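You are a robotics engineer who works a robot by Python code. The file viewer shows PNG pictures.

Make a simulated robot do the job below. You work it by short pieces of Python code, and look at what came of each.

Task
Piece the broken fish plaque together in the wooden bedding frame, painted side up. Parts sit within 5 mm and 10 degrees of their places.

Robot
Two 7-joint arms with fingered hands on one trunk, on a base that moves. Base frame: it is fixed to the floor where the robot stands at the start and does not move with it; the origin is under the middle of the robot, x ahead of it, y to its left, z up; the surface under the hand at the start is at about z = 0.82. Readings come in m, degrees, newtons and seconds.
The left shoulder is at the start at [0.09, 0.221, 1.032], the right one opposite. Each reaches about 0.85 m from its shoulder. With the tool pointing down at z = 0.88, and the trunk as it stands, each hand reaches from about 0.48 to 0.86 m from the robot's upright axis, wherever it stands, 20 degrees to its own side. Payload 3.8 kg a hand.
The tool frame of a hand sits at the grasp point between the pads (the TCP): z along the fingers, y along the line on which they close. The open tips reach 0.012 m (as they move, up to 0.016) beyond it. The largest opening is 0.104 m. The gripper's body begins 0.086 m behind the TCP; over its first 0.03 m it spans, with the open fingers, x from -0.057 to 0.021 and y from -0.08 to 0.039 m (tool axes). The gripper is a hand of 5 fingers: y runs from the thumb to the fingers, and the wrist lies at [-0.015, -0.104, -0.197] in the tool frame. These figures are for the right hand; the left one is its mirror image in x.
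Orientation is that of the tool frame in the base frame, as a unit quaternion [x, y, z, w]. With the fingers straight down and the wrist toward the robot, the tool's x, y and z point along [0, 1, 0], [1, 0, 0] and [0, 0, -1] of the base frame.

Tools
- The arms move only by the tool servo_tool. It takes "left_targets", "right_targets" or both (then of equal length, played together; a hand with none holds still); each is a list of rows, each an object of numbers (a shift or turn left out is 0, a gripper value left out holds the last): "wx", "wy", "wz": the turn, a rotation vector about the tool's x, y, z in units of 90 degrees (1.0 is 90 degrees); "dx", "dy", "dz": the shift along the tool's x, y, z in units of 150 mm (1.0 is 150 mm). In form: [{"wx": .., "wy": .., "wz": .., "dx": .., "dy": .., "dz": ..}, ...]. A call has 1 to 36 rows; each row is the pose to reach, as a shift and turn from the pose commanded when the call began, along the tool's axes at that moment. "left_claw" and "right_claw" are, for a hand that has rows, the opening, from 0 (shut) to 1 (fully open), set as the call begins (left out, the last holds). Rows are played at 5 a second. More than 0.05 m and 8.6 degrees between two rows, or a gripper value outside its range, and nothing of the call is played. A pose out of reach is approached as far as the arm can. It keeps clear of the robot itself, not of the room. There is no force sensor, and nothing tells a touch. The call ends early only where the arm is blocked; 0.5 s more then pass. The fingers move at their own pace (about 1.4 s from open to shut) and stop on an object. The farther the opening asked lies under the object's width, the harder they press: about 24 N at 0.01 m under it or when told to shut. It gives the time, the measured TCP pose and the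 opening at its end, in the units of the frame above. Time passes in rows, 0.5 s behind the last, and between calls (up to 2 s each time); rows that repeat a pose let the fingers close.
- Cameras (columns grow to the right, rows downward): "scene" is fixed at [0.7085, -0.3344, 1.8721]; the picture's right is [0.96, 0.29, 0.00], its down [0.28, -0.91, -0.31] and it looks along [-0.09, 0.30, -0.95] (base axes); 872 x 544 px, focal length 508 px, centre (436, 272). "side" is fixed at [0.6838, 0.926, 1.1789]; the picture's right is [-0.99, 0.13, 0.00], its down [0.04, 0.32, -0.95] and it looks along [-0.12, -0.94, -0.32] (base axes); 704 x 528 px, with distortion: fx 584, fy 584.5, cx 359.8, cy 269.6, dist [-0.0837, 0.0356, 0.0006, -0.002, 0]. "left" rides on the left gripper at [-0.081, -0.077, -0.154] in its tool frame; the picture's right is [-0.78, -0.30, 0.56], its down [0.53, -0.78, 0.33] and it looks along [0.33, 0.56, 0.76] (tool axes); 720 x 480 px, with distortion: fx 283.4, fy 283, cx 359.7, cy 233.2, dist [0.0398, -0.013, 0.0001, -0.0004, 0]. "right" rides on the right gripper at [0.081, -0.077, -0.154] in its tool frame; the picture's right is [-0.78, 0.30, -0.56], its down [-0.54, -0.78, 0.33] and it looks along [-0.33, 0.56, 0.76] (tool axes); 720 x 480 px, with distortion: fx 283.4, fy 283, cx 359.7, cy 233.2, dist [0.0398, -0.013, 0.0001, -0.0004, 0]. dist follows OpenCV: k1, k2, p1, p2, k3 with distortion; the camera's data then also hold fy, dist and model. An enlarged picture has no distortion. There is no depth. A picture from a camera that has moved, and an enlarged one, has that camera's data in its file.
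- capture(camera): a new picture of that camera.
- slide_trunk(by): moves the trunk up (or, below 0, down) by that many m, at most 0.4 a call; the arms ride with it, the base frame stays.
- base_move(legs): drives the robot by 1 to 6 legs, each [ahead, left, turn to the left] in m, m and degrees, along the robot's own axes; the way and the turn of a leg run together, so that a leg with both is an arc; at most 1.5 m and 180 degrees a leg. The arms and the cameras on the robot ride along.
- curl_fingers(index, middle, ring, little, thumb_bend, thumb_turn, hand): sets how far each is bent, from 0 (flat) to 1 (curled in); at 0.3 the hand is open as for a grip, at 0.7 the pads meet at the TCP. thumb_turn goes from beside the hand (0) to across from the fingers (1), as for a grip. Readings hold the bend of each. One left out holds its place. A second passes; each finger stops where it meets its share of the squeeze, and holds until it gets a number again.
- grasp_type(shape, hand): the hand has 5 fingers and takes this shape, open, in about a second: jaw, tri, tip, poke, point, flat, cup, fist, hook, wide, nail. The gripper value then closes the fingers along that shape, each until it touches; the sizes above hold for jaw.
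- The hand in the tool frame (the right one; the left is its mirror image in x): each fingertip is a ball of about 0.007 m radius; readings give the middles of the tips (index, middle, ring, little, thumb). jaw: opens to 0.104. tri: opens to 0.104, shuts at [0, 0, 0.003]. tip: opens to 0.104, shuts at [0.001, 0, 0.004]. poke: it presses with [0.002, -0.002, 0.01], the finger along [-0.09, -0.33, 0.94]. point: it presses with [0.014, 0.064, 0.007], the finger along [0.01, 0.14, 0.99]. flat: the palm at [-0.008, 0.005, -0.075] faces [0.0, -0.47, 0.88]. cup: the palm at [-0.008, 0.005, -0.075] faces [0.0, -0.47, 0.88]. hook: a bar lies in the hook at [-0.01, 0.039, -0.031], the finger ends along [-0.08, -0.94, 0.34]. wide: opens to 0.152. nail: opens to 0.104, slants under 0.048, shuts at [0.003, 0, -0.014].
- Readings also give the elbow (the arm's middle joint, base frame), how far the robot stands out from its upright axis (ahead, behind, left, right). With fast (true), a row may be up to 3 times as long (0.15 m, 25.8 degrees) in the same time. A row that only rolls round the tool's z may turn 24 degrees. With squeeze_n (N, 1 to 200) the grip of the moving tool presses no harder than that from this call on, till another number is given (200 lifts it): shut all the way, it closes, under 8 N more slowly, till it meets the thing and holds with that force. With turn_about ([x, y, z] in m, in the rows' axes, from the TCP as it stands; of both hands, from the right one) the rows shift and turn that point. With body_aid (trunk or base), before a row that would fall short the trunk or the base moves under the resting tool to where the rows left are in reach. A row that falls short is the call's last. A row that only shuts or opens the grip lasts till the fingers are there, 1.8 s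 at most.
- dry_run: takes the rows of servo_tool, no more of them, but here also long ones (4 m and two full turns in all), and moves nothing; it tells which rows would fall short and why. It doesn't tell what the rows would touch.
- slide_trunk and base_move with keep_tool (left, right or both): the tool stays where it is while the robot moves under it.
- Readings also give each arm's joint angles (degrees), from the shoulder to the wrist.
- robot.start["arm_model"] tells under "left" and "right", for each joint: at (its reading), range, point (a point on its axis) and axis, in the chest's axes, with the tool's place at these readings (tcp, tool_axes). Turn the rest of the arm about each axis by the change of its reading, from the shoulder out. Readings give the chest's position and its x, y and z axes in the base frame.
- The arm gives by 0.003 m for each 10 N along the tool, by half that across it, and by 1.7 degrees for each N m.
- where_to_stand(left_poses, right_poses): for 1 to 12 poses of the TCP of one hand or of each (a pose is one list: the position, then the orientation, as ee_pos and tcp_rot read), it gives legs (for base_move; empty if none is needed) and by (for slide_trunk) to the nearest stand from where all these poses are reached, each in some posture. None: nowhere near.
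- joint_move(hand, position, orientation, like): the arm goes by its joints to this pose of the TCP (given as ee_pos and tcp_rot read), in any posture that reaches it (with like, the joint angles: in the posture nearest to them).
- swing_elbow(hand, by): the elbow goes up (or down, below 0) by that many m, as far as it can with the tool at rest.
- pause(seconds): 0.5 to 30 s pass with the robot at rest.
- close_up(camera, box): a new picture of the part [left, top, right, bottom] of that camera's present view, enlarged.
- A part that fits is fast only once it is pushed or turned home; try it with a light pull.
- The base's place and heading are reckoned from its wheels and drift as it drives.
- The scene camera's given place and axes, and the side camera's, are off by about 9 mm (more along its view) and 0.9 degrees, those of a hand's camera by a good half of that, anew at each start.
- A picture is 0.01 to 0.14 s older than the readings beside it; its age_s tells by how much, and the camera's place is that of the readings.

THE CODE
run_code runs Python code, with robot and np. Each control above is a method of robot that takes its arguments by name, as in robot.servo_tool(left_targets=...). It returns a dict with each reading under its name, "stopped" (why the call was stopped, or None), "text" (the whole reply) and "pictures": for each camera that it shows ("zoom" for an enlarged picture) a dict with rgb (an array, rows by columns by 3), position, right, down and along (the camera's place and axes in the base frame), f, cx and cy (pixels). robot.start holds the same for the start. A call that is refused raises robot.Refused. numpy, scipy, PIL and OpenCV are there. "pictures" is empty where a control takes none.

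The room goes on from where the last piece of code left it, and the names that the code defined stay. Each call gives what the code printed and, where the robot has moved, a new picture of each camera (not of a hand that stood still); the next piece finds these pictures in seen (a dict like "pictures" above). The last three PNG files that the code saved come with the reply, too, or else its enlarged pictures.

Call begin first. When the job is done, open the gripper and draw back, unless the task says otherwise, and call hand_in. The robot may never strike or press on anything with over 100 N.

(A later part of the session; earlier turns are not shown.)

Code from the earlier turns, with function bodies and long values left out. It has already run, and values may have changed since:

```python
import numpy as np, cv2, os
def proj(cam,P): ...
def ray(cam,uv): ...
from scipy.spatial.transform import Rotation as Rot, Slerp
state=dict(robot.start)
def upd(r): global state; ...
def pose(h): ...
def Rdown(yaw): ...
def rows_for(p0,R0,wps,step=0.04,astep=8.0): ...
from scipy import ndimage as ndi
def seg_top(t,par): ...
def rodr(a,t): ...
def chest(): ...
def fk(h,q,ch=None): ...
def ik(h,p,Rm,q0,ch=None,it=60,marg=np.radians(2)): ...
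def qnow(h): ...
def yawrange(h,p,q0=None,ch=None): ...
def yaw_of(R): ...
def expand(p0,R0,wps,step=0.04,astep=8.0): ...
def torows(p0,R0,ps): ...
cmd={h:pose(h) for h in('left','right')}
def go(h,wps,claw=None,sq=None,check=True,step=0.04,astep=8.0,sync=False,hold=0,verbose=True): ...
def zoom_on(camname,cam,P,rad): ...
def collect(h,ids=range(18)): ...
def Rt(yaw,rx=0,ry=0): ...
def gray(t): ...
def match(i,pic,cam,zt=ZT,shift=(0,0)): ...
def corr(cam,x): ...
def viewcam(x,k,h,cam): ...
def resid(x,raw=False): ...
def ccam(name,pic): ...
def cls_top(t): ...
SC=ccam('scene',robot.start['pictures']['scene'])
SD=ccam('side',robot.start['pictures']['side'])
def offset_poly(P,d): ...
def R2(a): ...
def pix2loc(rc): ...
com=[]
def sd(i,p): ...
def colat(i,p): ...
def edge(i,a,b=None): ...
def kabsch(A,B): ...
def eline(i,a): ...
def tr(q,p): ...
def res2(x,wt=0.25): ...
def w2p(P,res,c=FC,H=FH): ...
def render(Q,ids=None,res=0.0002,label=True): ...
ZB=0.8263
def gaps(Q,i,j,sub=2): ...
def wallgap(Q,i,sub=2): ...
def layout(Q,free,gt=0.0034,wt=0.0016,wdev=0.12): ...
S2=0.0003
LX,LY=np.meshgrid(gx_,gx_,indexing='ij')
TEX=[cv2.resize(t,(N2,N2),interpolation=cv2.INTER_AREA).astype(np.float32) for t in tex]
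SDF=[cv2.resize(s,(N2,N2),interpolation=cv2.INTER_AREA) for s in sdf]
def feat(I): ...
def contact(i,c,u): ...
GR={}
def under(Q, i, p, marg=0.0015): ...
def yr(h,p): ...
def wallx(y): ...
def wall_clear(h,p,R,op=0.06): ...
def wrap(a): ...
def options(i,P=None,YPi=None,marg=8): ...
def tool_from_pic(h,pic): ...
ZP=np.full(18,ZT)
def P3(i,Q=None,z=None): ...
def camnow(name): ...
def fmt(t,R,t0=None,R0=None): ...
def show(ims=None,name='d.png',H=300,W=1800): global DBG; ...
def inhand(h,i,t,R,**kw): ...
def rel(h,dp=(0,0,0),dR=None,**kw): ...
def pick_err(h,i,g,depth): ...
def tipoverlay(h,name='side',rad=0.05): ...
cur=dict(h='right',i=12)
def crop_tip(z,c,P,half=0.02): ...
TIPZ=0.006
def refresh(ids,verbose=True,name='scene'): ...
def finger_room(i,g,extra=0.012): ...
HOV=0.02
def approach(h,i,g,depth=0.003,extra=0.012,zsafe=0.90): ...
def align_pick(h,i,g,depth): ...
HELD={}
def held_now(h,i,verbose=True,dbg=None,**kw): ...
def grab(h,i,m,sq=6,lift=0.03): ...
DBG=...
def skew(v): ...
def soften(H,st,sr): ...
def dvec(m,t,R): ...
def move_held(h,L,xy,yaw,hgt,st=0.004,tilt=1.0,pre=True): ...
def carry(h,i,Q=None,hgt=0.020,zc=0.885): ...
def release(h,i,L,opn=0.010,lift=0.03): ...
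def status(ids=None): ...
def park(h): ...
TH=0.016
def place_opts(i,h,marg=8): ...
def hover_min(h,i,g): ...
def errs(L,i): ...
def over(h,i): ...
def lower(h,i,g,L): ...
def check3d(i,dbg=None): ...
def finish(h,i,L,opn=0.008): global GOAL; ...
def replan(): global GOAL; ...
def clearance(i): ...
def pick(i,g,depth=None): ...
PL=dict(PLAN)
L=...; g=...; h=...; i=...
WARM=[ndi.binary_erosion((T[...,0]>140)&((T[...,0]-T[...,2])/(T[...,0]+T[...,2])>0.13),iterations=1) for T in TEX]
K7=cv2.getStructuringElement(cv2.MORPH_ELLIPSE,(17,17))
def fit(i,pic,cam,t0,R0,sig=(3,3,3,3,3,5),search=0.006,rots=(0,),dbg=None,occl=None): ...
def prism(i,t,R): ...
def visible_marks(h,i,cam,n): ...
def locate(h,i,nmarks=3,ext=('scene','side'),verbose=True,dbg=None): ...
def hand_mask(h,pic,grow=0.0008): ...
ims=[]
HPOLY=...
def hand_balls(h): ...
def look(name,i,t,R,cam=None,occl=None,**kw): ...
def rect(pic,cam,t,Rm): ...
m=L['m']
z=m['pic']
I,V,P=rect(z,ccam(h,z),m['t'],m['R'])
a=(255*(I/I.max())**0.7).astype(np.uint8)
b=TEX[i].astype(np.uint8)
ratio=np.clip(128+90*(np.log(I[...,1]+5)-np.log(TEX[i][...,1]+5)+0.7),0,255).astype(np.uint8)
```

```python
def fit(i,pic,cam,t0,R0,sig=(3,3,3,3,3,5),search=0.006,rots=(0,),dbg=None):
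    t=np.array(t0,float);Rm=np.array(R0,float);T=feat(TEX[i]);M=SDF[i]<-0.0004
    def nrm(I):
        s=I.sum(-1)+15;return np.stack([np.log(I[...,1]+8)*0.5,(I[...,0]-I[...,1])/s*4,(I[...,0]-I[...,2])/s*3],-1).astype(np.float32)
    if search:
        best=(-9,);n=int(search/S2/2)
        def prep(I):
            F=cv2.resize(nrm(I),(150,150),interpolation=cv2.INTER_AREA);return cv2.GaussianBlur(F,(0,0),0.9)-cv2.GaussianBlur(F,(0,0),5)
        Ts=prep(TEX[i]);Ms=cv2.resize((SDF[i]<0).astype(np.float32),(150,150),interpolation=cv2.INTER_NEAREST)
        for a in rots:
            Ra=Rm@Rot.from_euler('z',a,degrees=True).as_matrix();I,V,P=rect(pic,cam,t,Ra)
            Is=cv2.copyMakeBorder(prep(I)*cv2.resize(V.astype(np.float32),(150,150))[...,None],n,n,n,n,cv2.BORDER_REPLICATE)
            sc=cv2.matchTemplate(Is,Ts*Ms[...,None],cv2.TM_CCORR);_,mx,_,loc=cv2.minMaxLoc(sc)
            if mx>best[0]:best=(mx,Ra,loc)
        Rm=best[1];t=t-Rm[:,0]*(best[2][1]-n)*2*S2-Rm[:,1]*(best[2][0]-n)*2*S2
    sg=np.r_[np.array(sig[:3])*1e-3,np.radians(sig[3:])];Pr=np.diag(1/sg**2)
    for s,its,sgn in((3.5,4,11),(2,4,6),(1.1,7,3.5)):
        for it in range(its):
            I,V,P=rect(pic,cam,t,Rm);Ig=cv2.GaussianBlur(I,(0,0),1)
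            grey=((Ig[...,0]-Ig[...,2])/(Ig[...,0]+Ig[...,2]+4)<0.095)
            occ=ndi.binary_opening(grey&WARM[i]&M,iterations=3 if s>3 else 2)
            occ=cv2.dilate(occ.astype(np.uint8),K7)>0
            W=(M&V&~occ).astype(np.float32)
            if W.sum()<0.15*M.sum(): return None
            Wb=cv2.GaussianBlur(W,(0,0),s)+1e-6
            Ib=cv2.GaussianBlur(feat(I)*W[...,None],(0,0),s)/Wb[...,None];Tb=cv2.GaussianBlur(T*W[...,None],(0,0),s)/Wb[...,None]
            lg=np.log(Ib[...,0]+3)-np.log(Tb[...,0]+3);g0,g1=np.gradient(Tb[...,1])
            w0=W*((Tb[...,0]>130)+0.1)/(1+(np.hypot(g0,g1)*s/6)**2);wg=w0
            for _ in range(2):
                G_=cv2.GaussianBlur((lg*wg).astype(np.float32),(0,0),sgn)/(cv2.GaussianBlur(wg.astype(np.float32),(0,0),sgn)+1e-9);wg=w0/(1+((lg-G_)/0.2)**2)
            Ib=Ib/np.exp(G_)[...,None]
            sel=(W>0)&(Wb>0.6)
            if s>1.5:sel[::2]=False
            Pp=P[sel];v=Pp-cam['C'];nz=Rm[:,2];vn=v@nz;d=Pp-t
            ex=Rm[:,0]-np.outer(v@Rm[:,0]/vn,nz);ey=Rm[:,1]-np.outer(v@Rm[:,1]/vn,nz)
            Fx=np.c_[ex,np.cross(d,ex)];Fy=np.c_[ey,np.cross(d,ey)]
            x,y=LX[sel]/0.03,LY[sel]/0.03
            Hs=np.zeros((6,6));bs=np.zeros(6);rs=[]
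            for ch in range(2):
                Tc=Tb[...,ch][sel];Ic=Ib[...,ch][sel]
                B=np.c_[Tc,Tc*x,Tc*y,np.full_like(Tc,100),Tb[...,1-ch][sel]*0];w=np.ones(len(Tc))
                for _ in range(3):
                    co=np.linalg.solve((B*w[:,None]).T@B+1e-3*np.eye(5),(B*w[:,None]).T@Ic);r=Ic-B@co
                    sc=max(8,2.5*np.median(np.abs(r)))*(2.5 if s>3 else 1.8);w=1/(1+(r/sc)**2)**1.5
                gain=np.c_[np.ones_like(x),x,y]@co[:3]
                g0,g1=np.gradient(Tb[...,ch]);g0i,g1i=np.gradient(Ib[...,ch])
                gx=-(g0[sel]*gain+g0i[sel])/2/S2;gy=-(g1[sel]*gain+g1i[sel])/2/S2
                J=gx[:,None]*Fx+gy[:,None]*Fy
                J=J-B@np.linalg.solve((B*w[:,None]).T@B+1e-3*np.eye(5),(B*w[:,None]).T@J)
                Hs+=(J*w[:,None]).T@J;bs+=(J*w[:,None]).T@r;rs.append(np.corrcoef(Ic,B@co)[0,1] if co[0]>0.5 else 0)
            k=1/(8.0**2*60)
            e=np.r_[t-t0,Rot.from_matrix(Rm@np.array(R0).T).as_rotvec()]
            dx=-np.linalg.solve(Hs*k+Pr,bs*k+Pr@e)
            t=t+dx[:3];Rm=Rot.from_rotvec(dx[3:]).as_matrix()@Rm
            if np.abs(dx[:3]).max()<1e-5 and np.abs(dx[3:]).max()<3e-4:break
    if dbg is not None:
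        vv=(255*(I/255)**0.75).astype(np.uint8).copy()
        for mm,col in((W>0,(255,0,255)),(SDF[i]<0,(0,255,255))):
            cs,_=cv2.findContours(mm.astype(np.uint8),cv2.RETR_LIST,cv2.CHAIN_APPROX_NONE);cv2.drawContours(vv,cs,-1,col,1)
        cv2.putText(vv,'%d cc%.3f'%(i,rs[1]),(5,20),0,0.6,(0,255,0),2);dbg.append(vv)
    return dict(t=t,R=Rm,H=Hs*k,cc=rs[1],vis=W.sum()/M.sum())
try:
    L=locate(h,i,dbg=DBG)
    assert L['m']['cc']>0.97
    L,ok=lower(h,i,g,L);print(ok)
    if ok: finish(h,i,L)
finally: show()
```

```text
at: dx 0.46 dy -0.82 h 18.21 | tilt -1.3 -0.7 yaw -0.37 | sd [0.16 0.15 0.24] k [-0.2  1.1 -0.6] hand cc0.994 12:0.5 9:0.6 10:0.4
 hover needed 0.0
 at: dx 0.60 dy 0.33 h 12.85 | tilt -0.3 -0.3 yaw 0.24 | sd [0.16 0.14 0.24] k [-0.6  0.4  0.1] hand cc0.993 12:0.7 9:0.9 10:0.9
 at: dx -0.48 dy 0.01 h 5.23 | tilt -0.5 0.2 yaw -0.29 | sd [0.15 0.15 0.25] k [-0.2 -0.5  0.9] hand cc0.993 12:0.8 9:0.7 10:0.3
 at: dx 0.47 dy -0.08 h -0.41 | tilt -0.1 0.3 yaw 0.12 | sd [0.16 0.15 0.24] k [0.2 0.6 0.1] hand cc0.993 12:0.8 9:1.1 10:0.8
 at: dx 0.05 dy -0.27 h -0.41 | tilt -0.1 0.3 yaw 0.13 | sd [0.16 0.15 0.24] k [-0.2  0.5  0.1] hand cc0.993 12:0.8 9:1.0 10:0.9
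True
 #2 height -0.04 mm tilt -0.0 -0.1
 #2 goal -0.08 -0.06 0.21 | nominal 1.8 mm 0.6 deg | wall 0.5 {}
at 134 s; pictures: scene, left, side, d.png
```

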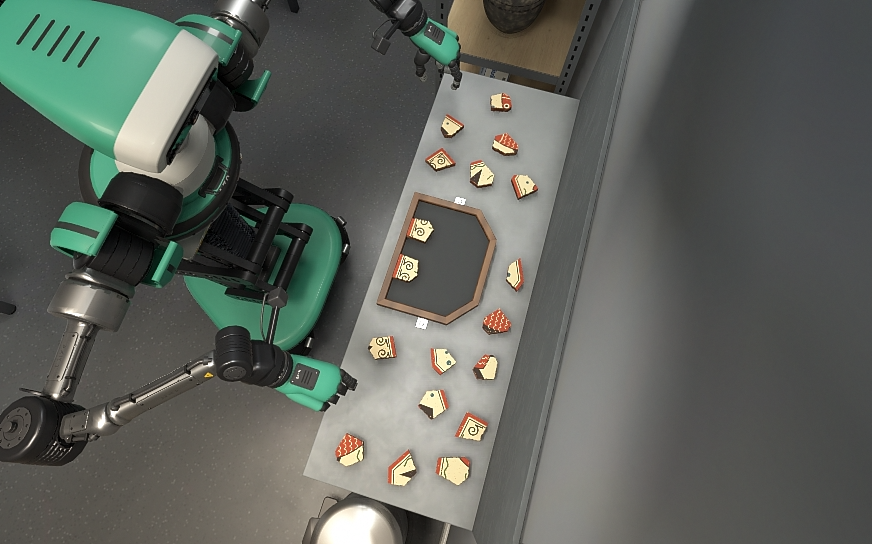

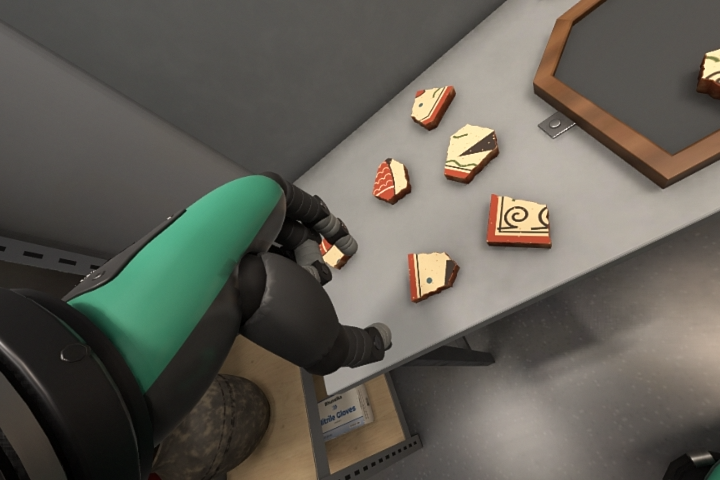

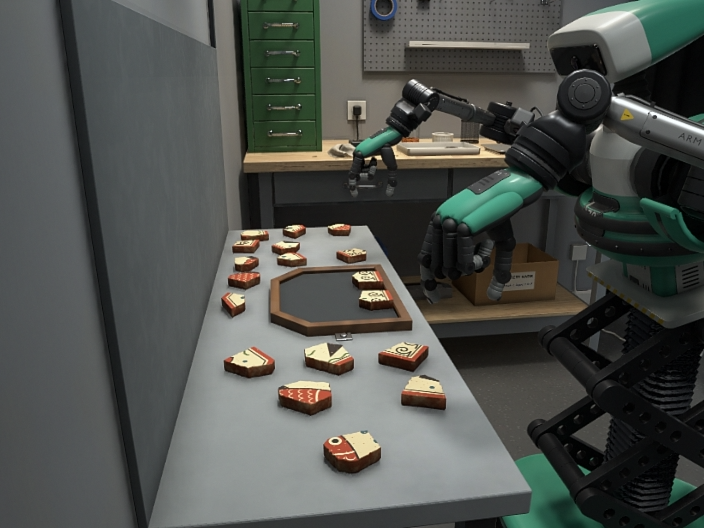

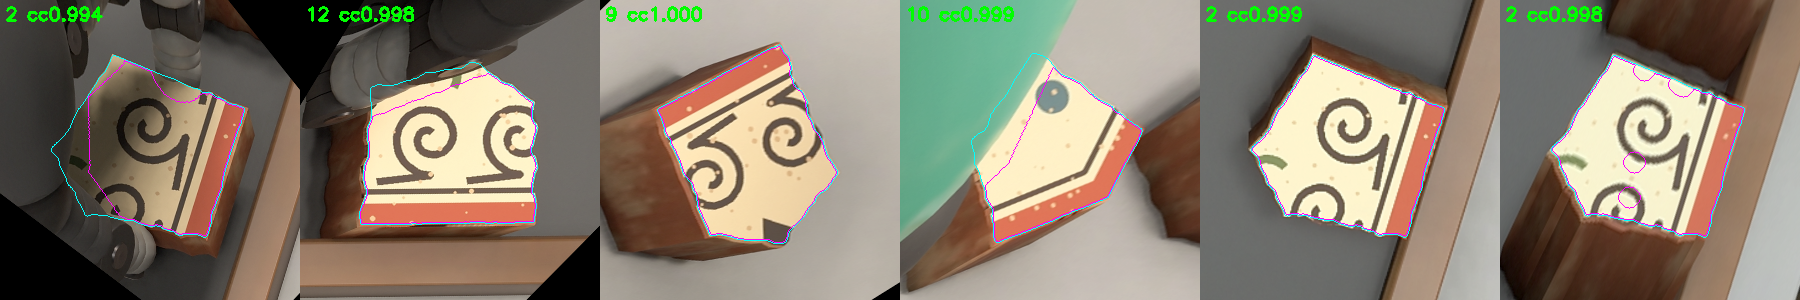

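```python
def move_held(h,L,xy,yaw,hgt,st=0.004,tilt=1.0,pre=True):
    Rg=Rot.from_euler('z',yaw,degrees=True).as_matrix();rv=Rot.from_matrix(Rg@L['R'].T).as_rotvec()*[tilt,tilt,1]
    if abs(rv[2])<np.radians(0.6):rv[2]*=0.6
    dR=Rot.from_rotvec(rv);e=np.r_[xy,ZB+TH+hgt]-L['t'];n=np.hypot(e[0],e[1])
    if n>1e-6:e[:2]*=max(0.55*n,n-0.0004)/n
    dp=L['t']+e+dR.apply(L['tool']-L['t'])-L['tool'];p,R=cmd[h]
    wps=[(p+dp,dR*R,st)]
    if pre and dp[2]<-0.003:wps=[(p+[dp[0],dp[1],0],dR*R,st)]*2+wps
    go(h,wps,hold=1,verbose=False,check=False)
def do_place(i,g):
    h=g['h'];L=over(h,i);assert L['m']['cc']>0.97
    L,ok=lower(h,i,g,L);cur['L']=L
    if ok: finish(h,i,L)
    else: print('NOT RELEASED')
    return ok
def do(i,g=None):
    g=g or PL[i];cur.update(i=i,g=g,h=g['h']);replan();clearance(i)
    m=pick(i,g);assert m['cc']>0.97 and m['t'][2]>ZP[i]+0.02
    return do_place(i,g)
try: do(4)
finally: show(DBG[-6:])
```

```text
plan #4: wall 0.9 {2: 2.1} off nominal [-1.5  1.6  0. ]
finger room mm 41
 pick: cc 1.000 vis 0.97 to go mm [ -0.8  -0.7 -19. ] deg [ 0.3 -0.1 -0. ] | shard d mm [-0.33 -0.45 -0.69] deg [-0.02 -0.    0.  ]
 pick: cc 0.999 vis 0.93 to go mm [-0.4 -0.2 -0.8] deg [-0.1 -0.3  0. ] | shard d mm [ 1.05 -0.13 -1.14] deg [ 0.03 -0.04  0.16]
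 pick: cc 0.999 vis 0.91 to go mm [ 0.3 -0.2  0.5] deg [-0.2 -0.2  0. ] | shard d mm [ 0.5  -0.41  0.35] deg [ 0.06 -0.11  0.04]
 held: cc 0.999 vis 0.86 change in tool d mm [ 0.07 -0.13 -0.24] deg [ 0.14  0.04 -0.42] | base [540.4 249.  834.7] rot [ 0.2 -0.   0.5] w 0.0386 tips [-0.0005, 0.0267, 0.0042] [0.0003, -0.0278, 0.0026]
 held: cc 0.999 vis 0.86 change in tool d mm [ 0.22 -0.23  0.45] deg [0.08 0.26 0.27] | base [539.4 250.1 864.4] rot [ 0.3 -0.2  0.2] w 0.0366 tips [-0.0005, 0.0267, 0.0042] [0.0003, -0.0278, 0.0026]
 at: dx 0.94 dy -0.41 h 20.66 | tilt -0.1 0.1 yaw -0.11 | sd [0.06 0.07 0.12] k [-0.1  0.5 -0. ] hand cc1.000 2:0.8 12:0.2 7:0.9 scene:0.6 side:0.7
 at: dx 0.36 dy -0.28 h 19.28 | tilt -0.1 0.1 yaw -0.14 | sd [0.06 0.07 0.12] k [-0.5 -0.9  0.6] hand cc1.000 2:0.8 12:0.3 7:0.7 scene:0.4 side:1.0
 at: dx 0.50 dy -0.32 h 18.07 | tilt -0.6 0.7 yaw 1.53 | sd [0.06 0.07 0.12] k [-0.5  0.6 -1.1] hand cc1.000 2:0.6 12:0.4 7:0.6 scene:0.4 side:0.7
 at: dx -0.67 dy 0.63 h 17.73 | tilt 0.3 -0.8 yaw -0.27 | sd [0.06 0.07 0.12] k [-1.1  0.4  0. ] hand cc1.000 2:0.8 12:0.4 7:0.3 scene:0.4 side:0.6
 hover needed 1.6
 at: dx 0.31 dy -0.19 h 13.45 | tilt 0.3 -0.8 yaw -0.28 | sd [0.06 0.07 0.12] k [-0.6  1.3 -1.1] hand cc0.999 2:0.7 12:0.5 7:0.3 scene:0.7 side:0.7
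 at: dx 0.23 dy 0.53 h 5.60 | tilt 0.6 0.1 yaw -1.33 | sd [0.06 0.06 0.12] k [-0.8 -0.8  0.9] hand cc1.000 2:0.8 12:0.5 7:0.4 scene:0.6 side:1.7
 at: dx -0.22 dy -0.42 h 1.96 | tilt 0.1 -0.3 yaw 0.12 | sd [0.06 0.06 0.12] k [ 0.2 -0.1 -0.6] hand cc0.999 2:0.5 12:0.5 7:0.5 scene:0.6 side:0.9
 at: dx -0.16 dy 0.06 h 1.59 | tilt -0.1 -0.1 yaw 0.23 | sd [0.06 0.06 0.12] k [0.3 1.7 0.4] hand cc0.999 2:0.8 12:0.6 7:0.5 scene:0.3 side:0.5
 #4 height -0.03 mm tilt 0.0 -0.0
 #4 goal -0.12 0.07 0.11 | nominal 2.3 mm 0.2 deg | wall 0.8 {2: 2.1}
at 156 s; pictures: scene, side, d.png
```

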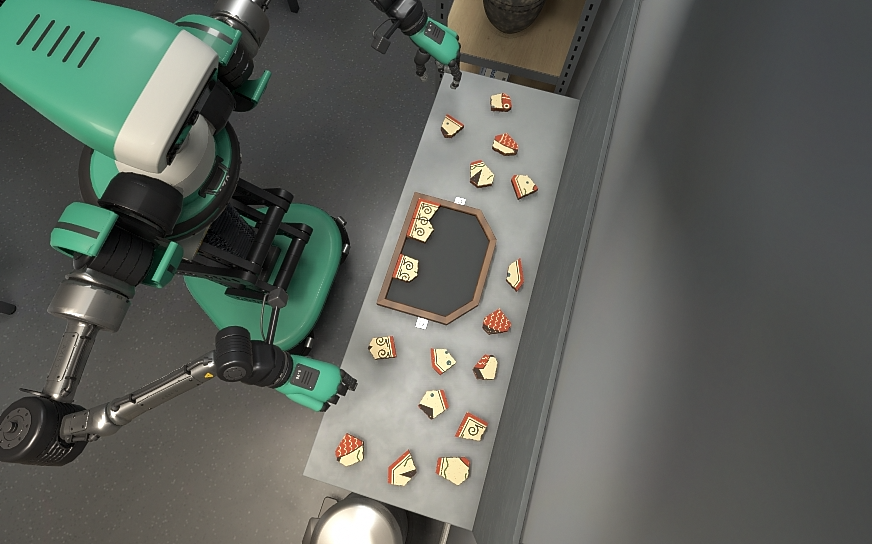

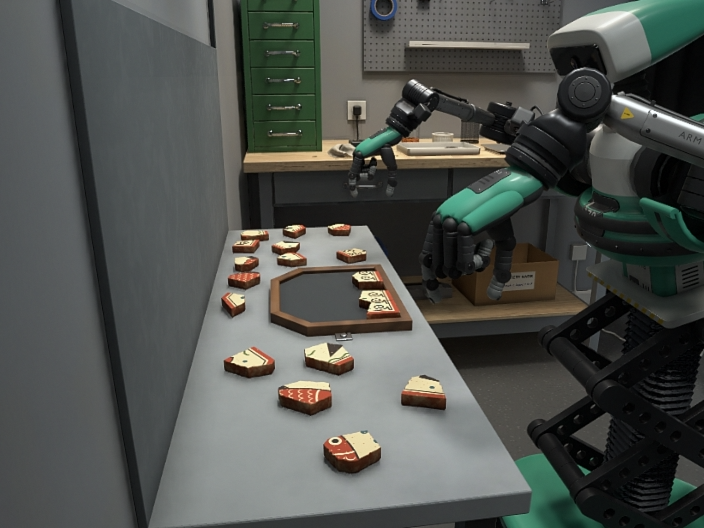

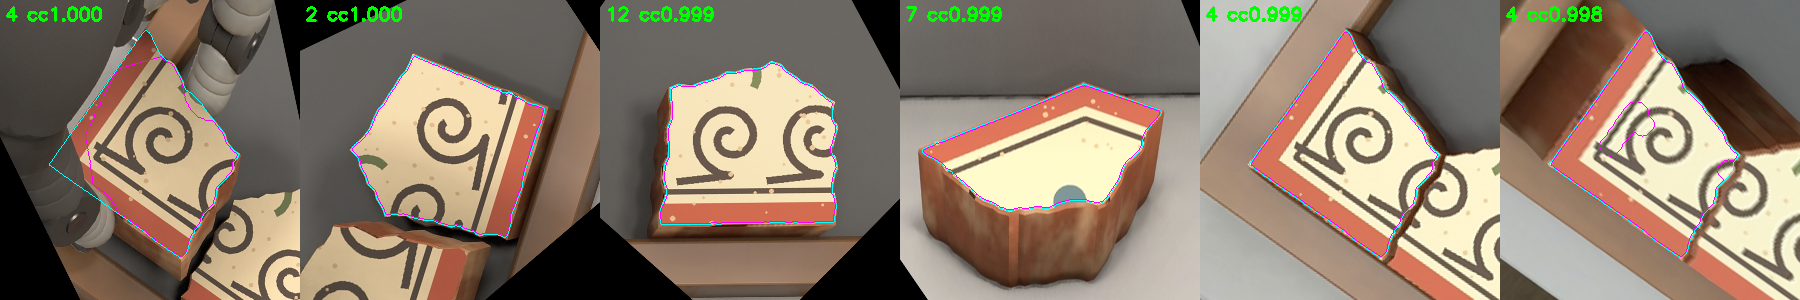

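```python
_mh=move_held
def move_held(h,L,xy,yaw,hgt,st=0.004,tilt=1.0,pre=True):
    Rg=Rot.from_euler('z',yaw,degrees=True).as_matrix();rv=Rot.from_matrix(Rg@L['R'].T).as_rotvec()*[tilt,tilt,1]
    rv[2]*=0.6 if abs(rv[2])<np.radians(0.6) else 0.8
    dR=Rot.from_rotvec(rv);e=np.r_[xy,ZB+TH+hgt]-L['t'];n=np.hypot(e[0],e[1])
    if n>1e-6:e[:2]*=max(0.55*n,n-0.0004)/n
    dp=L['t']+e+dR.apply(L['tool']-L['t'])-L['tool'];p,R=cmd[h]
    wps=[(p+dp,dR*R,st)]
    if pre and dp[2]<-0.003:wps=[(p+[dp[0],dp[1],0],dR*R,st)]*2+wps
    go(h,wps,hold=3,verbose=False,check=False)
    if VERB:
        p,R=pose(h);print('   track',np.round((p-cmd[h][0])*1e3,1),np.round((R*cmd[h][1].inv()).as_rotvec(degrees=True),1),state[h+'_joint angles'],state['chest position'][2])
VERB=True
try: do(6)
finally: show(DBG[-6:])
```

```text
plan #6: wall 0.7 {} off nominal [0.2 1.6 0.3]
finger room mm 34
 pick: cc 0.999 vis 0.93 to go mm [ -1.5   1.  -19.7] deg [-0.2 -0.2  0.1] | shard d mm [-0.81  0.36 -0.67] deg [ 0.13 -0.02 -0.05]
 pick: cc 0.998 vis 0.89 to go mm [ 0.  -0.2 -0.1] deg [-0.1 -0.1 -0.2] | shard d mm [-0.19  1.25 -1.17] deg [-0.05 -0.28 -0.07]
 held: cc 0.996 vis 0.84 change in tool d mm [-1.13 -0.12 -0.66] deg [-0.73 -0.16  0.92] | base [741.1 242.6 833.6] rot [ 0.3 -0.9 -1. ] w 0.0391 tips [0.0003, 0.0244, 0.0043] [0.0003, -0.0298, 0.0033]
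 held: cc 0.997 vis 0.84 change in tool d mm [0.09 0.01 0.16] deg [-0.28  0.48  0.23] | base [741.1 242.1 863.5] rot [ 0.7 -0.9 -1.3] w 0.039 tips [0.0003, 0.0244, 0.0043] [0.0003, -0.0298, 0.0033]
 at: dx 0.19 dy 0.86 h 21.16 | tilt 0.7 0.1 yaw 0.74 | sd [0.1  0.11 0.19] k [ 0.9 -0.5  0.9] hand cc0.998 4:0.7 2:0.9 12:0.8 side:1.0
   track [ 1.1  0.1 -0.6] [-0.  -0.1  0.2] [100.7, 34.1, -76.8, 66.1, 110.9, -75.2, -53.8] 1.0506
 at: dx 1.46 dy 0.62 h 18.10 | tilt 0.7 -0.5 yaw -1.70 | sd [0.11 0.12 0.2 ] k [ 0.5 -0.6 -1. ] hand cc0.996 4:0.8 2:0.8 12:0.4 side:1.0
   track [ 1.6 -1.  -1.4] [-0.2  0.2 -0. ] [100.4, 34.5, -76.6, 66.7, 111.1, -74.7, -52.3] 1.0506
 at: dx -0.31 dy -0.64 h 18.81 | tilt 0.7 0.6 yaw 1.00 | sd [0.1  0.12 0.2 ] k [ 0.4 -0.3  0.5] hand cc0.998 4:0.7 2:1.2 12:0.6 side:0.9
   track [ 1.1 -1.1 -1.3] [ 0.1 -0.   0.3] [100.1, 35.0, -76.3, 67.2, 111.2, -74.3, -53.0] 1.0507
 at: dx -0.67 dy -0.37 h 18.63 | tilt 0.4 -0.1 yaw 0.47 | sd [0.1  0.12 0.19] k [ 0.5 -0.6  1.1] hand cc0.998 4:0.4 2:0.6 12:0.4 side:0.9
 hover needed 2.6
   track [ 0.8  0.4 -2.2] [ 0.3 -0.1  0.1] [99.5, 34.7, -76.2, 66.6, 111.1, -74.4, -54.1] 1.0506
 at: dx 0.17 dy 0.44 h 13.02 | tilt 0.3 -0.0 yaw -0.05 | sd [0.1  0.12 0.2 ] k [0.7 0.2 0.3] hand cc0.998 4:0.6 2:0.7 12:0.4 side:1.2
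   track [ 1.   0.3 -1.8] [-0.1 -0.1 -0. ] [98.4, 34.9, -75.9, 66.8, 111.0, -73.5, -54.7] 1.0507
 at: dx 0.15 dy 0.15 h 4.71 | tilt -0.1 -0.1 yaw -0.05 | sd [0.1  0.12 0.19] k [0.  0.6 0.1] hand cc0.998 4:0.5 2:0.7 12:0.7 side:1.2
   track [ 1.4 -0.  -1.3] [-0.1 -0.2 -0. ] [98.2, 35.0, -75.9, 67.0, 110.9, -73.3, -54.7] 1.0507
 at: dx -0.26 dy 0.02 h 2.80 | tilt -0.1 -0.2 yaw -0.02 | sd [0.11 0.12 0.2 ] k [0.  0.5 1.1] hand cc0.998 4:0.5 2:0.7 12:0.5 side:1.2
 #6 height -0.00 mm tilt -0.0 -0.0
6 moved [-0.25 -0.04 -0.63]
 #6 goal -0.50 -0.02 -0.64 | nominal 1.6 mm -0.3 deg | wall 0.6 {}
at 183 s; pictures: scene, side, d.png
```

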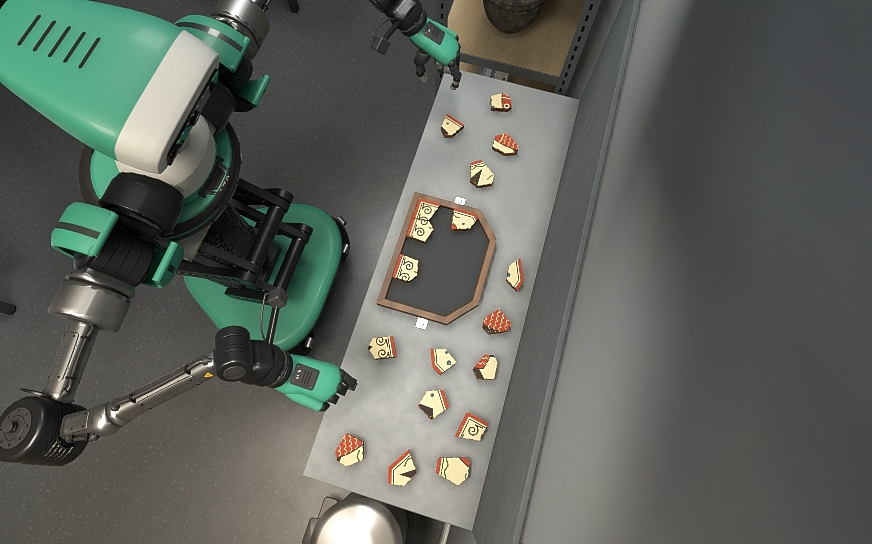

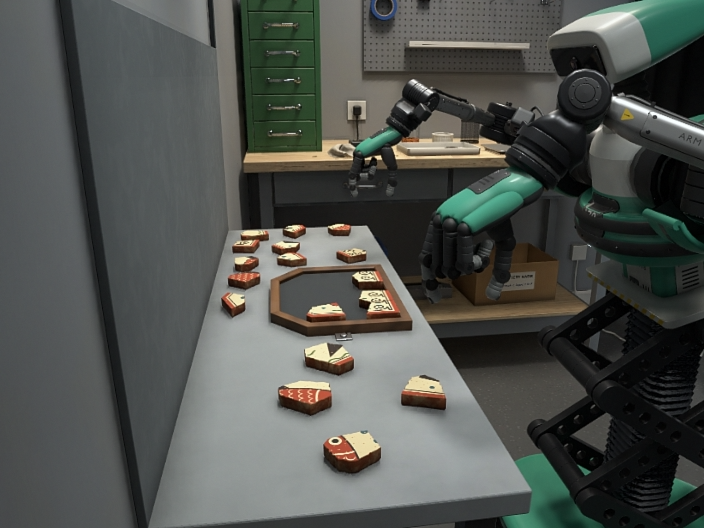

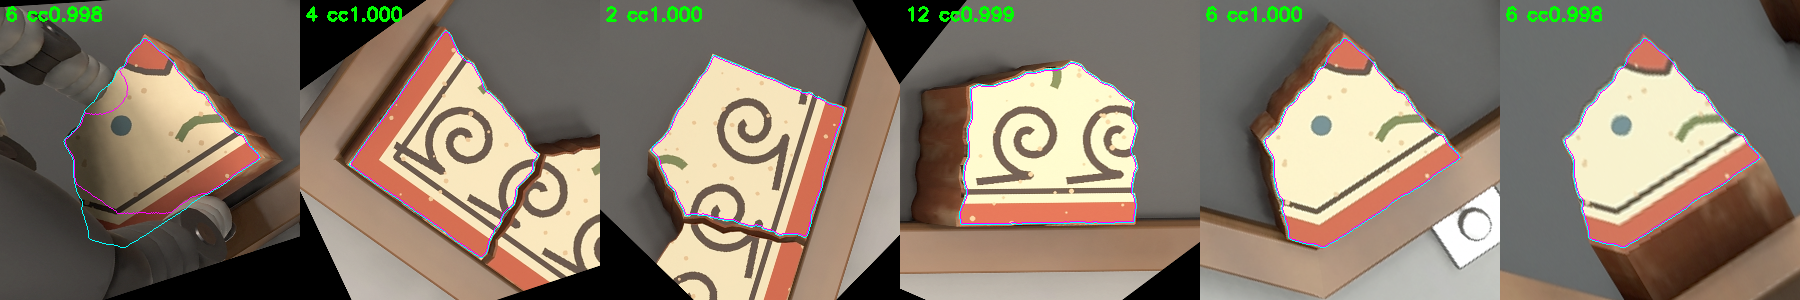

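```python
def Rg_(g): return Rdown(g['phi'])*Rot.from_euler('x',-g.get('lean',0),degrees=True)
def gcen(g):
    u=(g['a']-g['b']);u/=np.linalg.norm(u);return (g['a']+g['b'])/2+u*g.get('shift',0)
def grasp_pose(g,t,R,depth):
    Rw=Rot.from_matrix(R)*Rg_(g);return t+R@np.r_[gcen(g),-depth]-Rw.apply([0,0,TIPZ]),Rw
def pick_err(h,i,g,depth):
    m=inhand(h,i,*P3(i),dbg=DBG,rots=(-4,0,4));p,Rt_=m['tool'];want,Rw=grasp_pose(g,m['t'],m['R'],depth);er=(Rw*Rt_.inv()).as_rotvec(degrees=True)
    print(' pick: cc %.3f vis %.2f'%(m['cc'],m['vis']),'to go mm',np.round((want-p)*1000,1),'deg',np.round(er,1))
    return want-p,er,m
def wall_clear2(h,p,R,op):
    s=1 if h=='right' else -1;kn=np.interp(op,[0.03,0.045,0.06,0.075,0.104],[0.046,0.0495,0.0535,0.055,0.052])
    pts=[((0,kn-0.009,-0.036),0.009),((0,kn-0.013,-0.01),0.009),((0,op/2+0.007,0.005),0.009),((0,-0.042,-0.02),0.011),((s*0.081,-0.077,-0.154),0.035),((-s*0.015,-0.104,-0.197),0.055),((-s*0.045,0.016,-0.05),0.012),((-s*0.045,0.016,-0.08),0.013),((-s*0.028,0.025,-0.06),0.012),((-s*0.012,0.029,-0.05),0.011),((-s*0.04,-0.05,-0.12),0.025)]
    return min(wallx((p+R.apply(q))[1])-(p+R.apply(q))[0]-r for q,r in pts)
def goto_hover(h,i,g,depth,zsafe=0.90):
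    extra=g.get('extra',0.012);pg,Rg=grasp_pose(g,*P3(i),depth);yp=yaw_of(Rg)
    fr=finger_room(i,g,extra);wc=wall_clear2(h,pg,Rg,g['w']+extra);print('finger room mm %.0f, panel %.1f'%(fr*1000,wc*1000));assert fr>0.001 and wc>0.003
    cl=min(1,(g['w']+extra)/0.104);p,R=cmd[h];wps=[]
    if p[2]<zsafe-0.002:wps.append((np.r_[p[:2],zsafe],R,0.02))
    y0=yaw_of(R);back=np.array([-0.03,0]) if wc<0.03 else np.zeros(2)
    if abs(yp-y0)>150:wps.append((np.r_[(p[:2]+pg[:2]+back)/2,zsafe],Rdown((y0+yp)/2)))
    wps+=[(np.r_[pg[:2]+back,zsafe],Rg)]*2
    if wc<0.03:wps+=[(np.r_[pg[:2]+back/4,pg[2]+HOV+0.01],Rg,0.012),(pg+[0,0,HOV],Rg,0.004)]
    else:wps+=[(pg+[0,0,HOV],Rg,0.012)]
    go(h,wps,claw=cl,hold=2,verbose=False)
def approach(h,i,g,depth=0.003):
    goto_hover(h,i,g,depth);return align_pick(h,i,g,depth)
def getg(i,phi,off=None): return [g for g in GR[i] if g['phi']==phi and(off is None or abs(g['off']-off)<1e-4)][0]
VERB=False
try:
    i=7;g=dict(getg(7,15),h='left',lean=5,extra=0.010,shift=-0.002);g['u']={0,'F'};cur.update(i=7,g=g,h='left');h='left'
    replan();clearance(7);refresh([7])
    goto_hover(h,i,g,0.0036);pick_err(h,i,g,0.0036)
    p,R=pose(h);z=zoom_on('side',SD,p+[0.03,0,0.02],0.06);z2=zoom_on('scene',SC,p+[0.02,0,0.02],0.06)
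finally: show([(255*(z['rgb']/255)**0.7).astype(np.uint8),z2['rgb']],H=450)
```

```text
plan #7: wall 0.7 {6: 2.1} off nominal [1.1 1.3 0.3]
finger room mm 20, panel 2.7
Traceback (most recent call last):
  File "code43", line 35, in <module>
    finally: show([(255*(z['rgb']/255)**0.7).astype(np.uint8),z2['rgb']],H=450)
                                                              ^^
NameError: name 'z2' is not defined
at 183 s; pictures: 712_zoom.png
```

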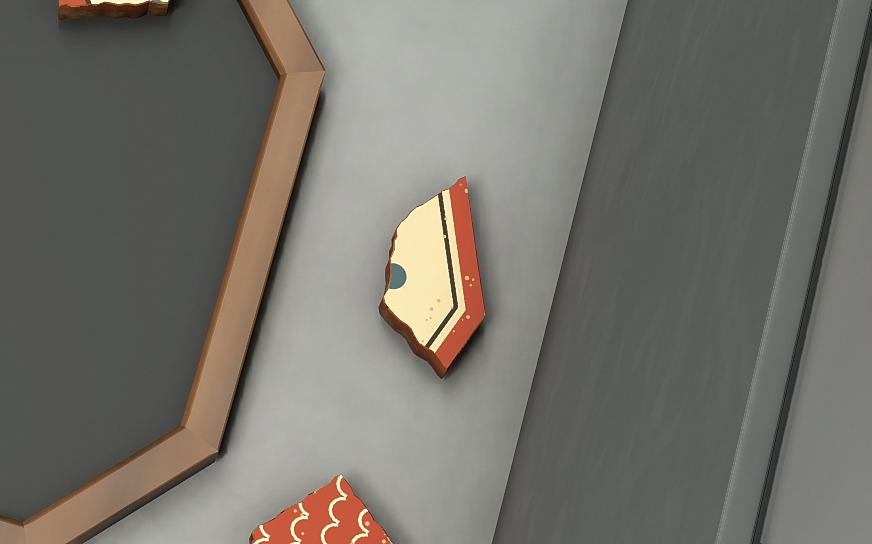

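```python
try:
    g.update(lean=6.5,extra=0.012,shift=-0.003)
    goto_hover(h,i,g,0.004);pick_err(h,i,g,0.004);DBG.clear()
    p,R=pose(h);z=zoom_on('side',SD,p+[0.03,0,0.02],0.06);v=(255*(z['rgb']/255)**0.7).astype(np.uint8)
    y=p[1]+0.011;cv2.polylines(v,[np.round(proj(ccam('side',z),np.array([[wallx(y),y,0.8183],[wallx(y),y,0.95]]))).astype(np.int32)],False,(0,255,0),1)
    DBG+=[v,zoom_on('scene',SC,p+[0.02,0,0.02],0.06)['rgb']]
finally: show(H=450)
```

```text
finger room mm 19, panel 4.4
 pick: cc 1.000 vis 0.98 to go mm [ -0.4   1.4 -19.2] deg [-0.1 -0.4 -0.1]
at 188 s; pictures: scene, left, side, d.png
```

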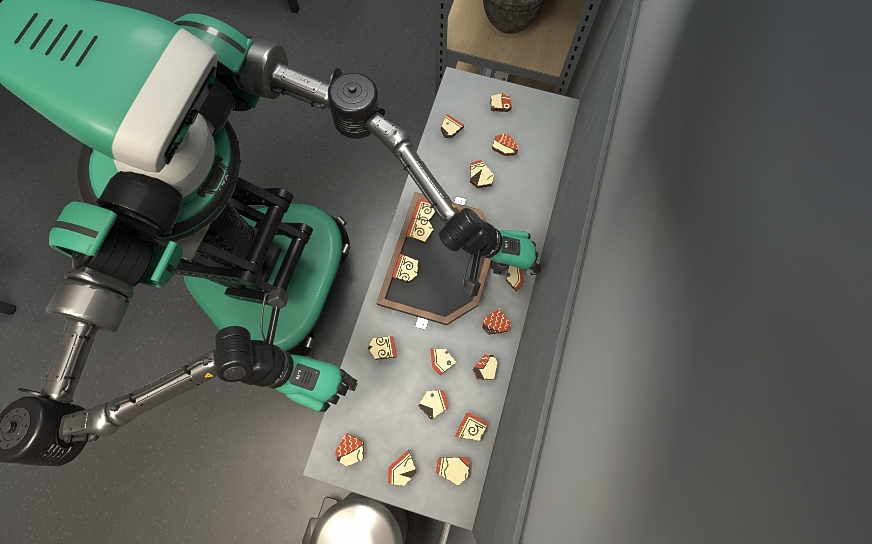

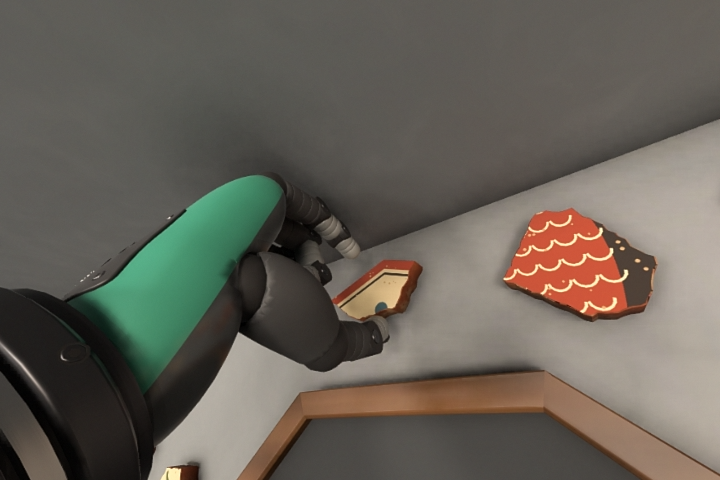

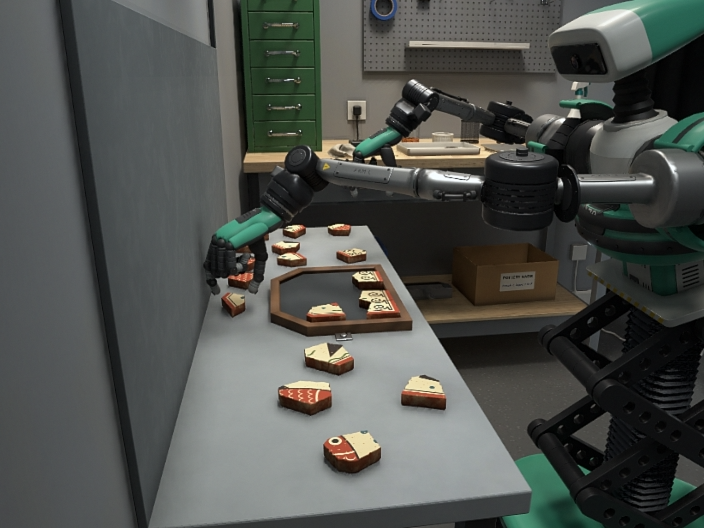

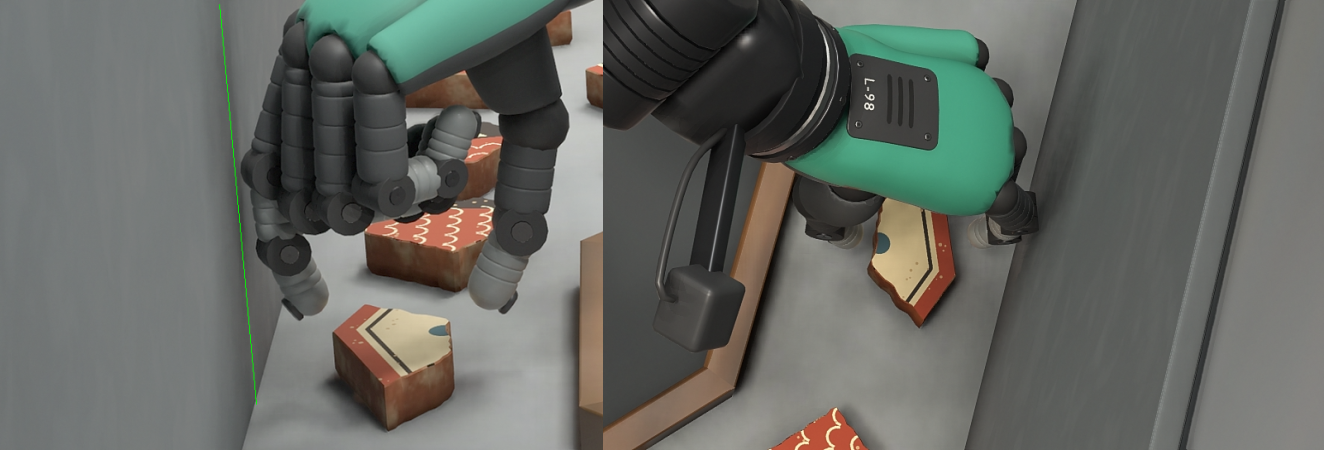

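```python
try:
    m=align_pick(h,i,g,0.004);DBG.clear()
    HELD[h]=(m['tt'],m['tR'])
    go(h,[cmd[h]],claw=0,sq=6,check=False,hold=2,verbose=False)
    held_now(h,i,sig=(4,4,3,5,5,8),rots=(-8,-4,0,4,8))
    p,R=cmd[h];go(h,[(p+[-0.001,0,0.006],R,0.003),(p+[-0.012,0,0.03],R,0.01)],hold=1,verbose=False)
    m=held_now(h,i,dbg=DBG,sig=(4,4,4,8,8,8));assert m['cc']>0.97 and m['t'][2]>ZP[i]+0.02
    do_place(i,g)
finally: show(DBG[-6:])
```

```text
pick: cc 1.000 vis 0.98 to go mm [ -0.4   1.4 -19.2] deg [-0.1 -0.4 -0.1]
 pick: cc 0.999 vis 0.89 to go mm [-0.3 -0.8 -0.4] deg [ 0.2  0.2 -0.1]
 pick: cc 0.998 vis 0.87 to go mm [ 0.1 -0.   0.4] deg [ 0.3  0.2 -0.1]
 held: cc 0.999 vis 0.80 change in tool d mm [ 0.34 -1.78 -0.72] deg [-0.24 -0.05  0.43] | base [777.2  29.6 833.3] rot [ 0.1 -0.4 -0.5] w 0.031 tips [-0.0006, 0.0209, 0.0042] [-0.0005, -0.0229, 0.0032]
 held: cc 0.999 vis 0.80 change in tool d mm [-0.03 -0.06 -0.04] deg [-0.13 -0.28 -0.23] | base [764.8  29.1 865.6] rot [-0.2 -0.6 -0.1] w 0.031 tips [-0.0006, 0.0209, 0.0042] [-0.0005, -0.0229, 0.0032]
 at: dx 1.15 dy -1.04 h 20.94 | tilt 0.1 -0.3 yaw -0.14 | sd [0.08 0.12 0.22] k [-1.9 -1.   0.1] hand cc0.996 scene:1.2 side:1.0
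 at: dx 0.07 dy -0.45 h 18.82 | tilt 0.1 0.0 yaw 0.14 | sd [0.08 0.12 0.22] k [-0.8 -0.9  0.4] hand cc0.996 scene:1.2 side:3.4
 at: dx 0.18 dy 0.52 h 18.16 | tilt 0.1 -0.0 yaw 0.10 | sd [0.08 0.12 0.22] k [-2.1 -0.6  0. ] hand cc0.995 scene:0.9 side:2.8
 at: dx -0.11 dy -1.03 h 18.70 | tilt -0.3 -0.2 yaw 0.07 | sd [0.08 0.12 0.22] k [-0.7 -1.1 -1. ] hand cc0.996 scene:1.2 side:4.0
 hover needed 2.2
 at: dx 0.03 dy 0.74 h 11.73 | tilt 0.1 0.1 yaw 0.14 | sd [0.08 0.12 0.22] k [-1.1 -1.1 -0.1] hand cc0.995 scene:0.9 side:0.8
 at: dx 0.27 dy 0.28 h 4.41 | tilt 1.1 -0.2 yaw -1.81 | sd [0.08 0.32 0.75] k [-0.4 -0.9 -0.5] hand cc0.995 scene:0.5
 at: dx -0.13 dy -0.48 h 3.75 | tilt 0.1 -0.0 yaw -0.37 | sd [0.08 0.12 0.22] k [-1.7 -0.7  0.1] hand cc0.995 scene:0.8 side:1.1
 at: dx -0.31 dy -0.15 h 2.38 | tilt -0.7 -1.1 yaw 0.45 | sd [0.08 0.12 0.22] k [ 0.7 -0.3 -0.2] hand cc0.995 scene:0.6 side:1.0
 #7 height -0.06 mm tilt -0.0 -0.0
7 moved [ 0.25 -0.72 -0.37]
 #7 goal -0.06 -0.87 0.09 | nominal 1.2 mm 0.4 deg | wall 1.2 {6: 2.4}
at 211 s; pictures: scene, left, side, d.png
```

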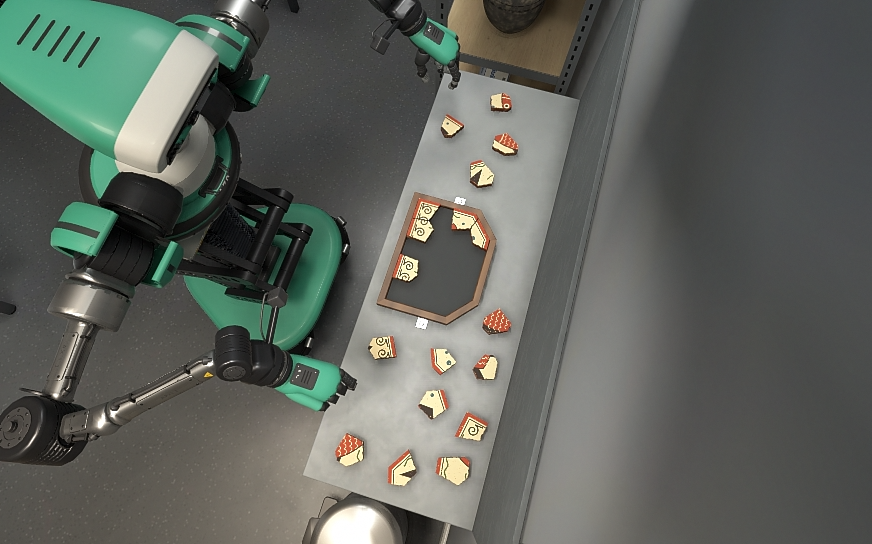

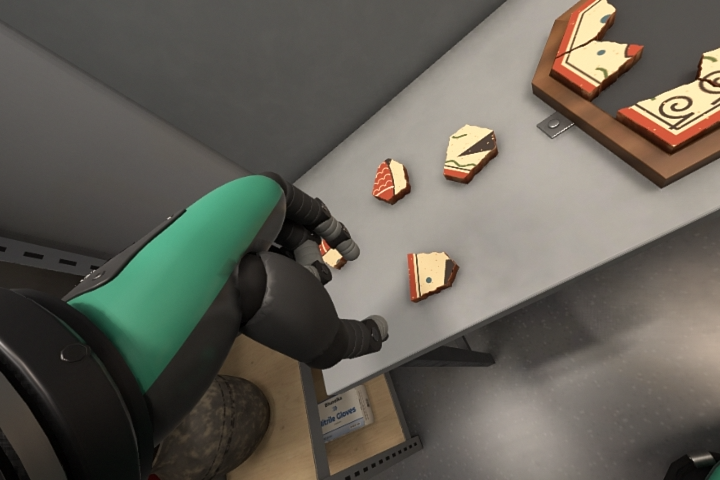

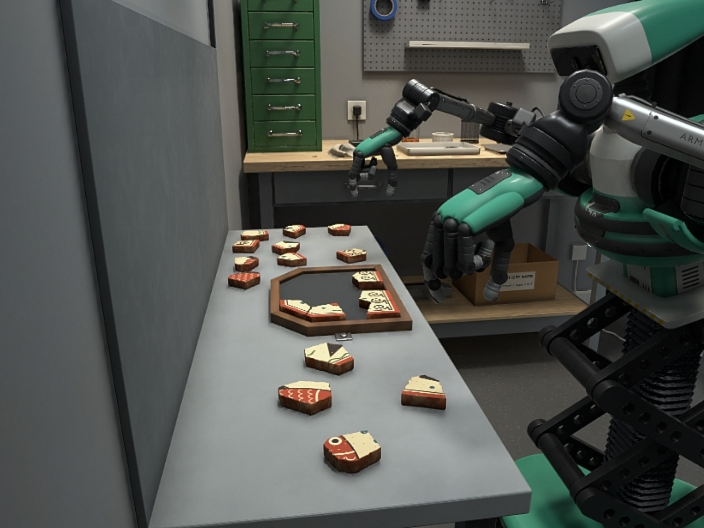

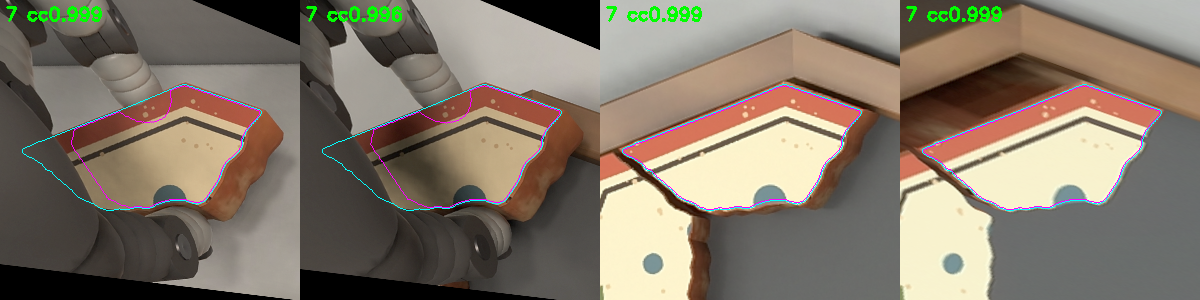

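```python
def jitter(h,i,n,mv):
    t0,R0=HELD[h]
    for k in range(n):
        if mv: rel(h,(0,0,0.001*(-1)**k),hold=2,verbose=False,check=False)
        else: upd(robot.pause(seconds=0.5+0.13*k))
        m=held_now(h,i,verbose=False,sig=(3,3,3,4,4,4),search=0.003);print('  ',fmt(m['tt'],m['tR'],t0,R0),'cc %.3f'%m['cc'],state[h+'_bend'],state[h+'_gripper_width'])
try:
    i=10;g=PL[10];h='right';cur.update(i=i,g=g,h=h);replan();clearance(i)
    m=pick(i,g)
    print('pause');jitter(h,i,4,False)
    print('move');jitter(h,i,6,True)
finally: show(DBG[-6:])
```

```text
plan #10: wall 0.8 {} off nominal [ 1.2 -1.2 -0. ]
finger room mm 7, panel 45.0
 pick: cc 0.997 vis 0.97 to go mm [ -0.3   0.9 -20.9] deg [ 0.  -0.3 -0.2]
 pick: cc 0.995 vis 0.92 to go mm [-0.3 -0.4  0.6] deg [ 0.1 -0.2 -0.2]
 pick: cc 0.995 vis 0.93 to go mm [ 0.1 -0.2  0.2] deg [ 0.  -0.2 -0.2]
 held: cc 0.991 vis 0.96 change in tool d mm [8.85 0.54 0.25] deg [  0.78  -0.41 -19.32] | base [ 687.6 -192.   834.7] rot [ 0.7  0.4 19.3] w 0.0379 tips [0.0005, 0.024, 0.0048] [-0.0002, -0.0302, 0.0027]
 held: cc 0.992 vis 0.96 change in tool d mm [-0.01  0.07  0.94] deg [-0.92 -3.53  1.62] | base [ 688.  -191.6  863.9] rot [ 0.2  4.  17.7] w 0.0382 tips [0.0005, 0.024, 0.0048] [-0.0002, -0.0302, 0.0027]
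pause
   d mm [-0.3  -0.24  0.76] deg [ 0.37 -1.   -1.92] cc 0.993 [0.56, 0.97, 0.99, 1.0, 0.55, 1.0] 0.0361
   d mm [-0.32 -0.2   0.81] deg [ 0.32 -1.01 -1.95] cc 0.993 [0.56, 0.97, 0.99, 1.0, 0.55, 1.0] 0.0361
   d mm [-0.02  0.21  0.49] deg [ 1.19 -0.83 -1.28] cc 0.994 [0.56, 0.97, 0.99, 1.0, 0.54, 1.0] 0.0369
   d mm [-0.03  0.18  0.48] deg [ 1.19 -0.83 -1.28] cc 0.994 [0.56, 0.97, 0.99, 1.0, 0.54, 1.0] 0.0369
move
   d mm [ 0.02 -0.03 -0.06] deg [ 0.06 -0.01  0.03] cc 0.994 [0.56, 0.97, 0.99, 1.0, 0.54, 1.0] 0.0369
   d mm [-0.02  0.03  0.03] deg [ 0.03 -0.06  0.02] cc 0.993 [0.56, 0.97, 0.99, 1.0, 0.54, 1.0] 0.0369
   d mm [ 0.04 -0.01 -0.07] deg [ 0.05 -0.    0.01] cc 0.993 [0.56, 0.97, 0.99, 1.0, 0.54, 1.0] 0.0369
   d mm [ 0.04 -0.01 -0.06] deg [ 0.04 -0.01  0.02] cc 0.994 [0.56, 0.97, 0.99, 1.0, 0.54, 1.0] 0.0369
   d mm [ 0.11 -0.04 -0.1 ] deg [0.02 0.   0.13] cc 0.994 [0.56, 0.97, 0.99, 1.0, 0.54, 1.0] 0.0367
   d mm [ 0.29 -0.04  0.25] deg [-0.47 -0.35  0.68] cc 0.993 [0.56, 0.97, 0.99, 1.0, 0.54, 1.0] 0.0368
at 227 s; pictures: scene, right, side, d.png
```

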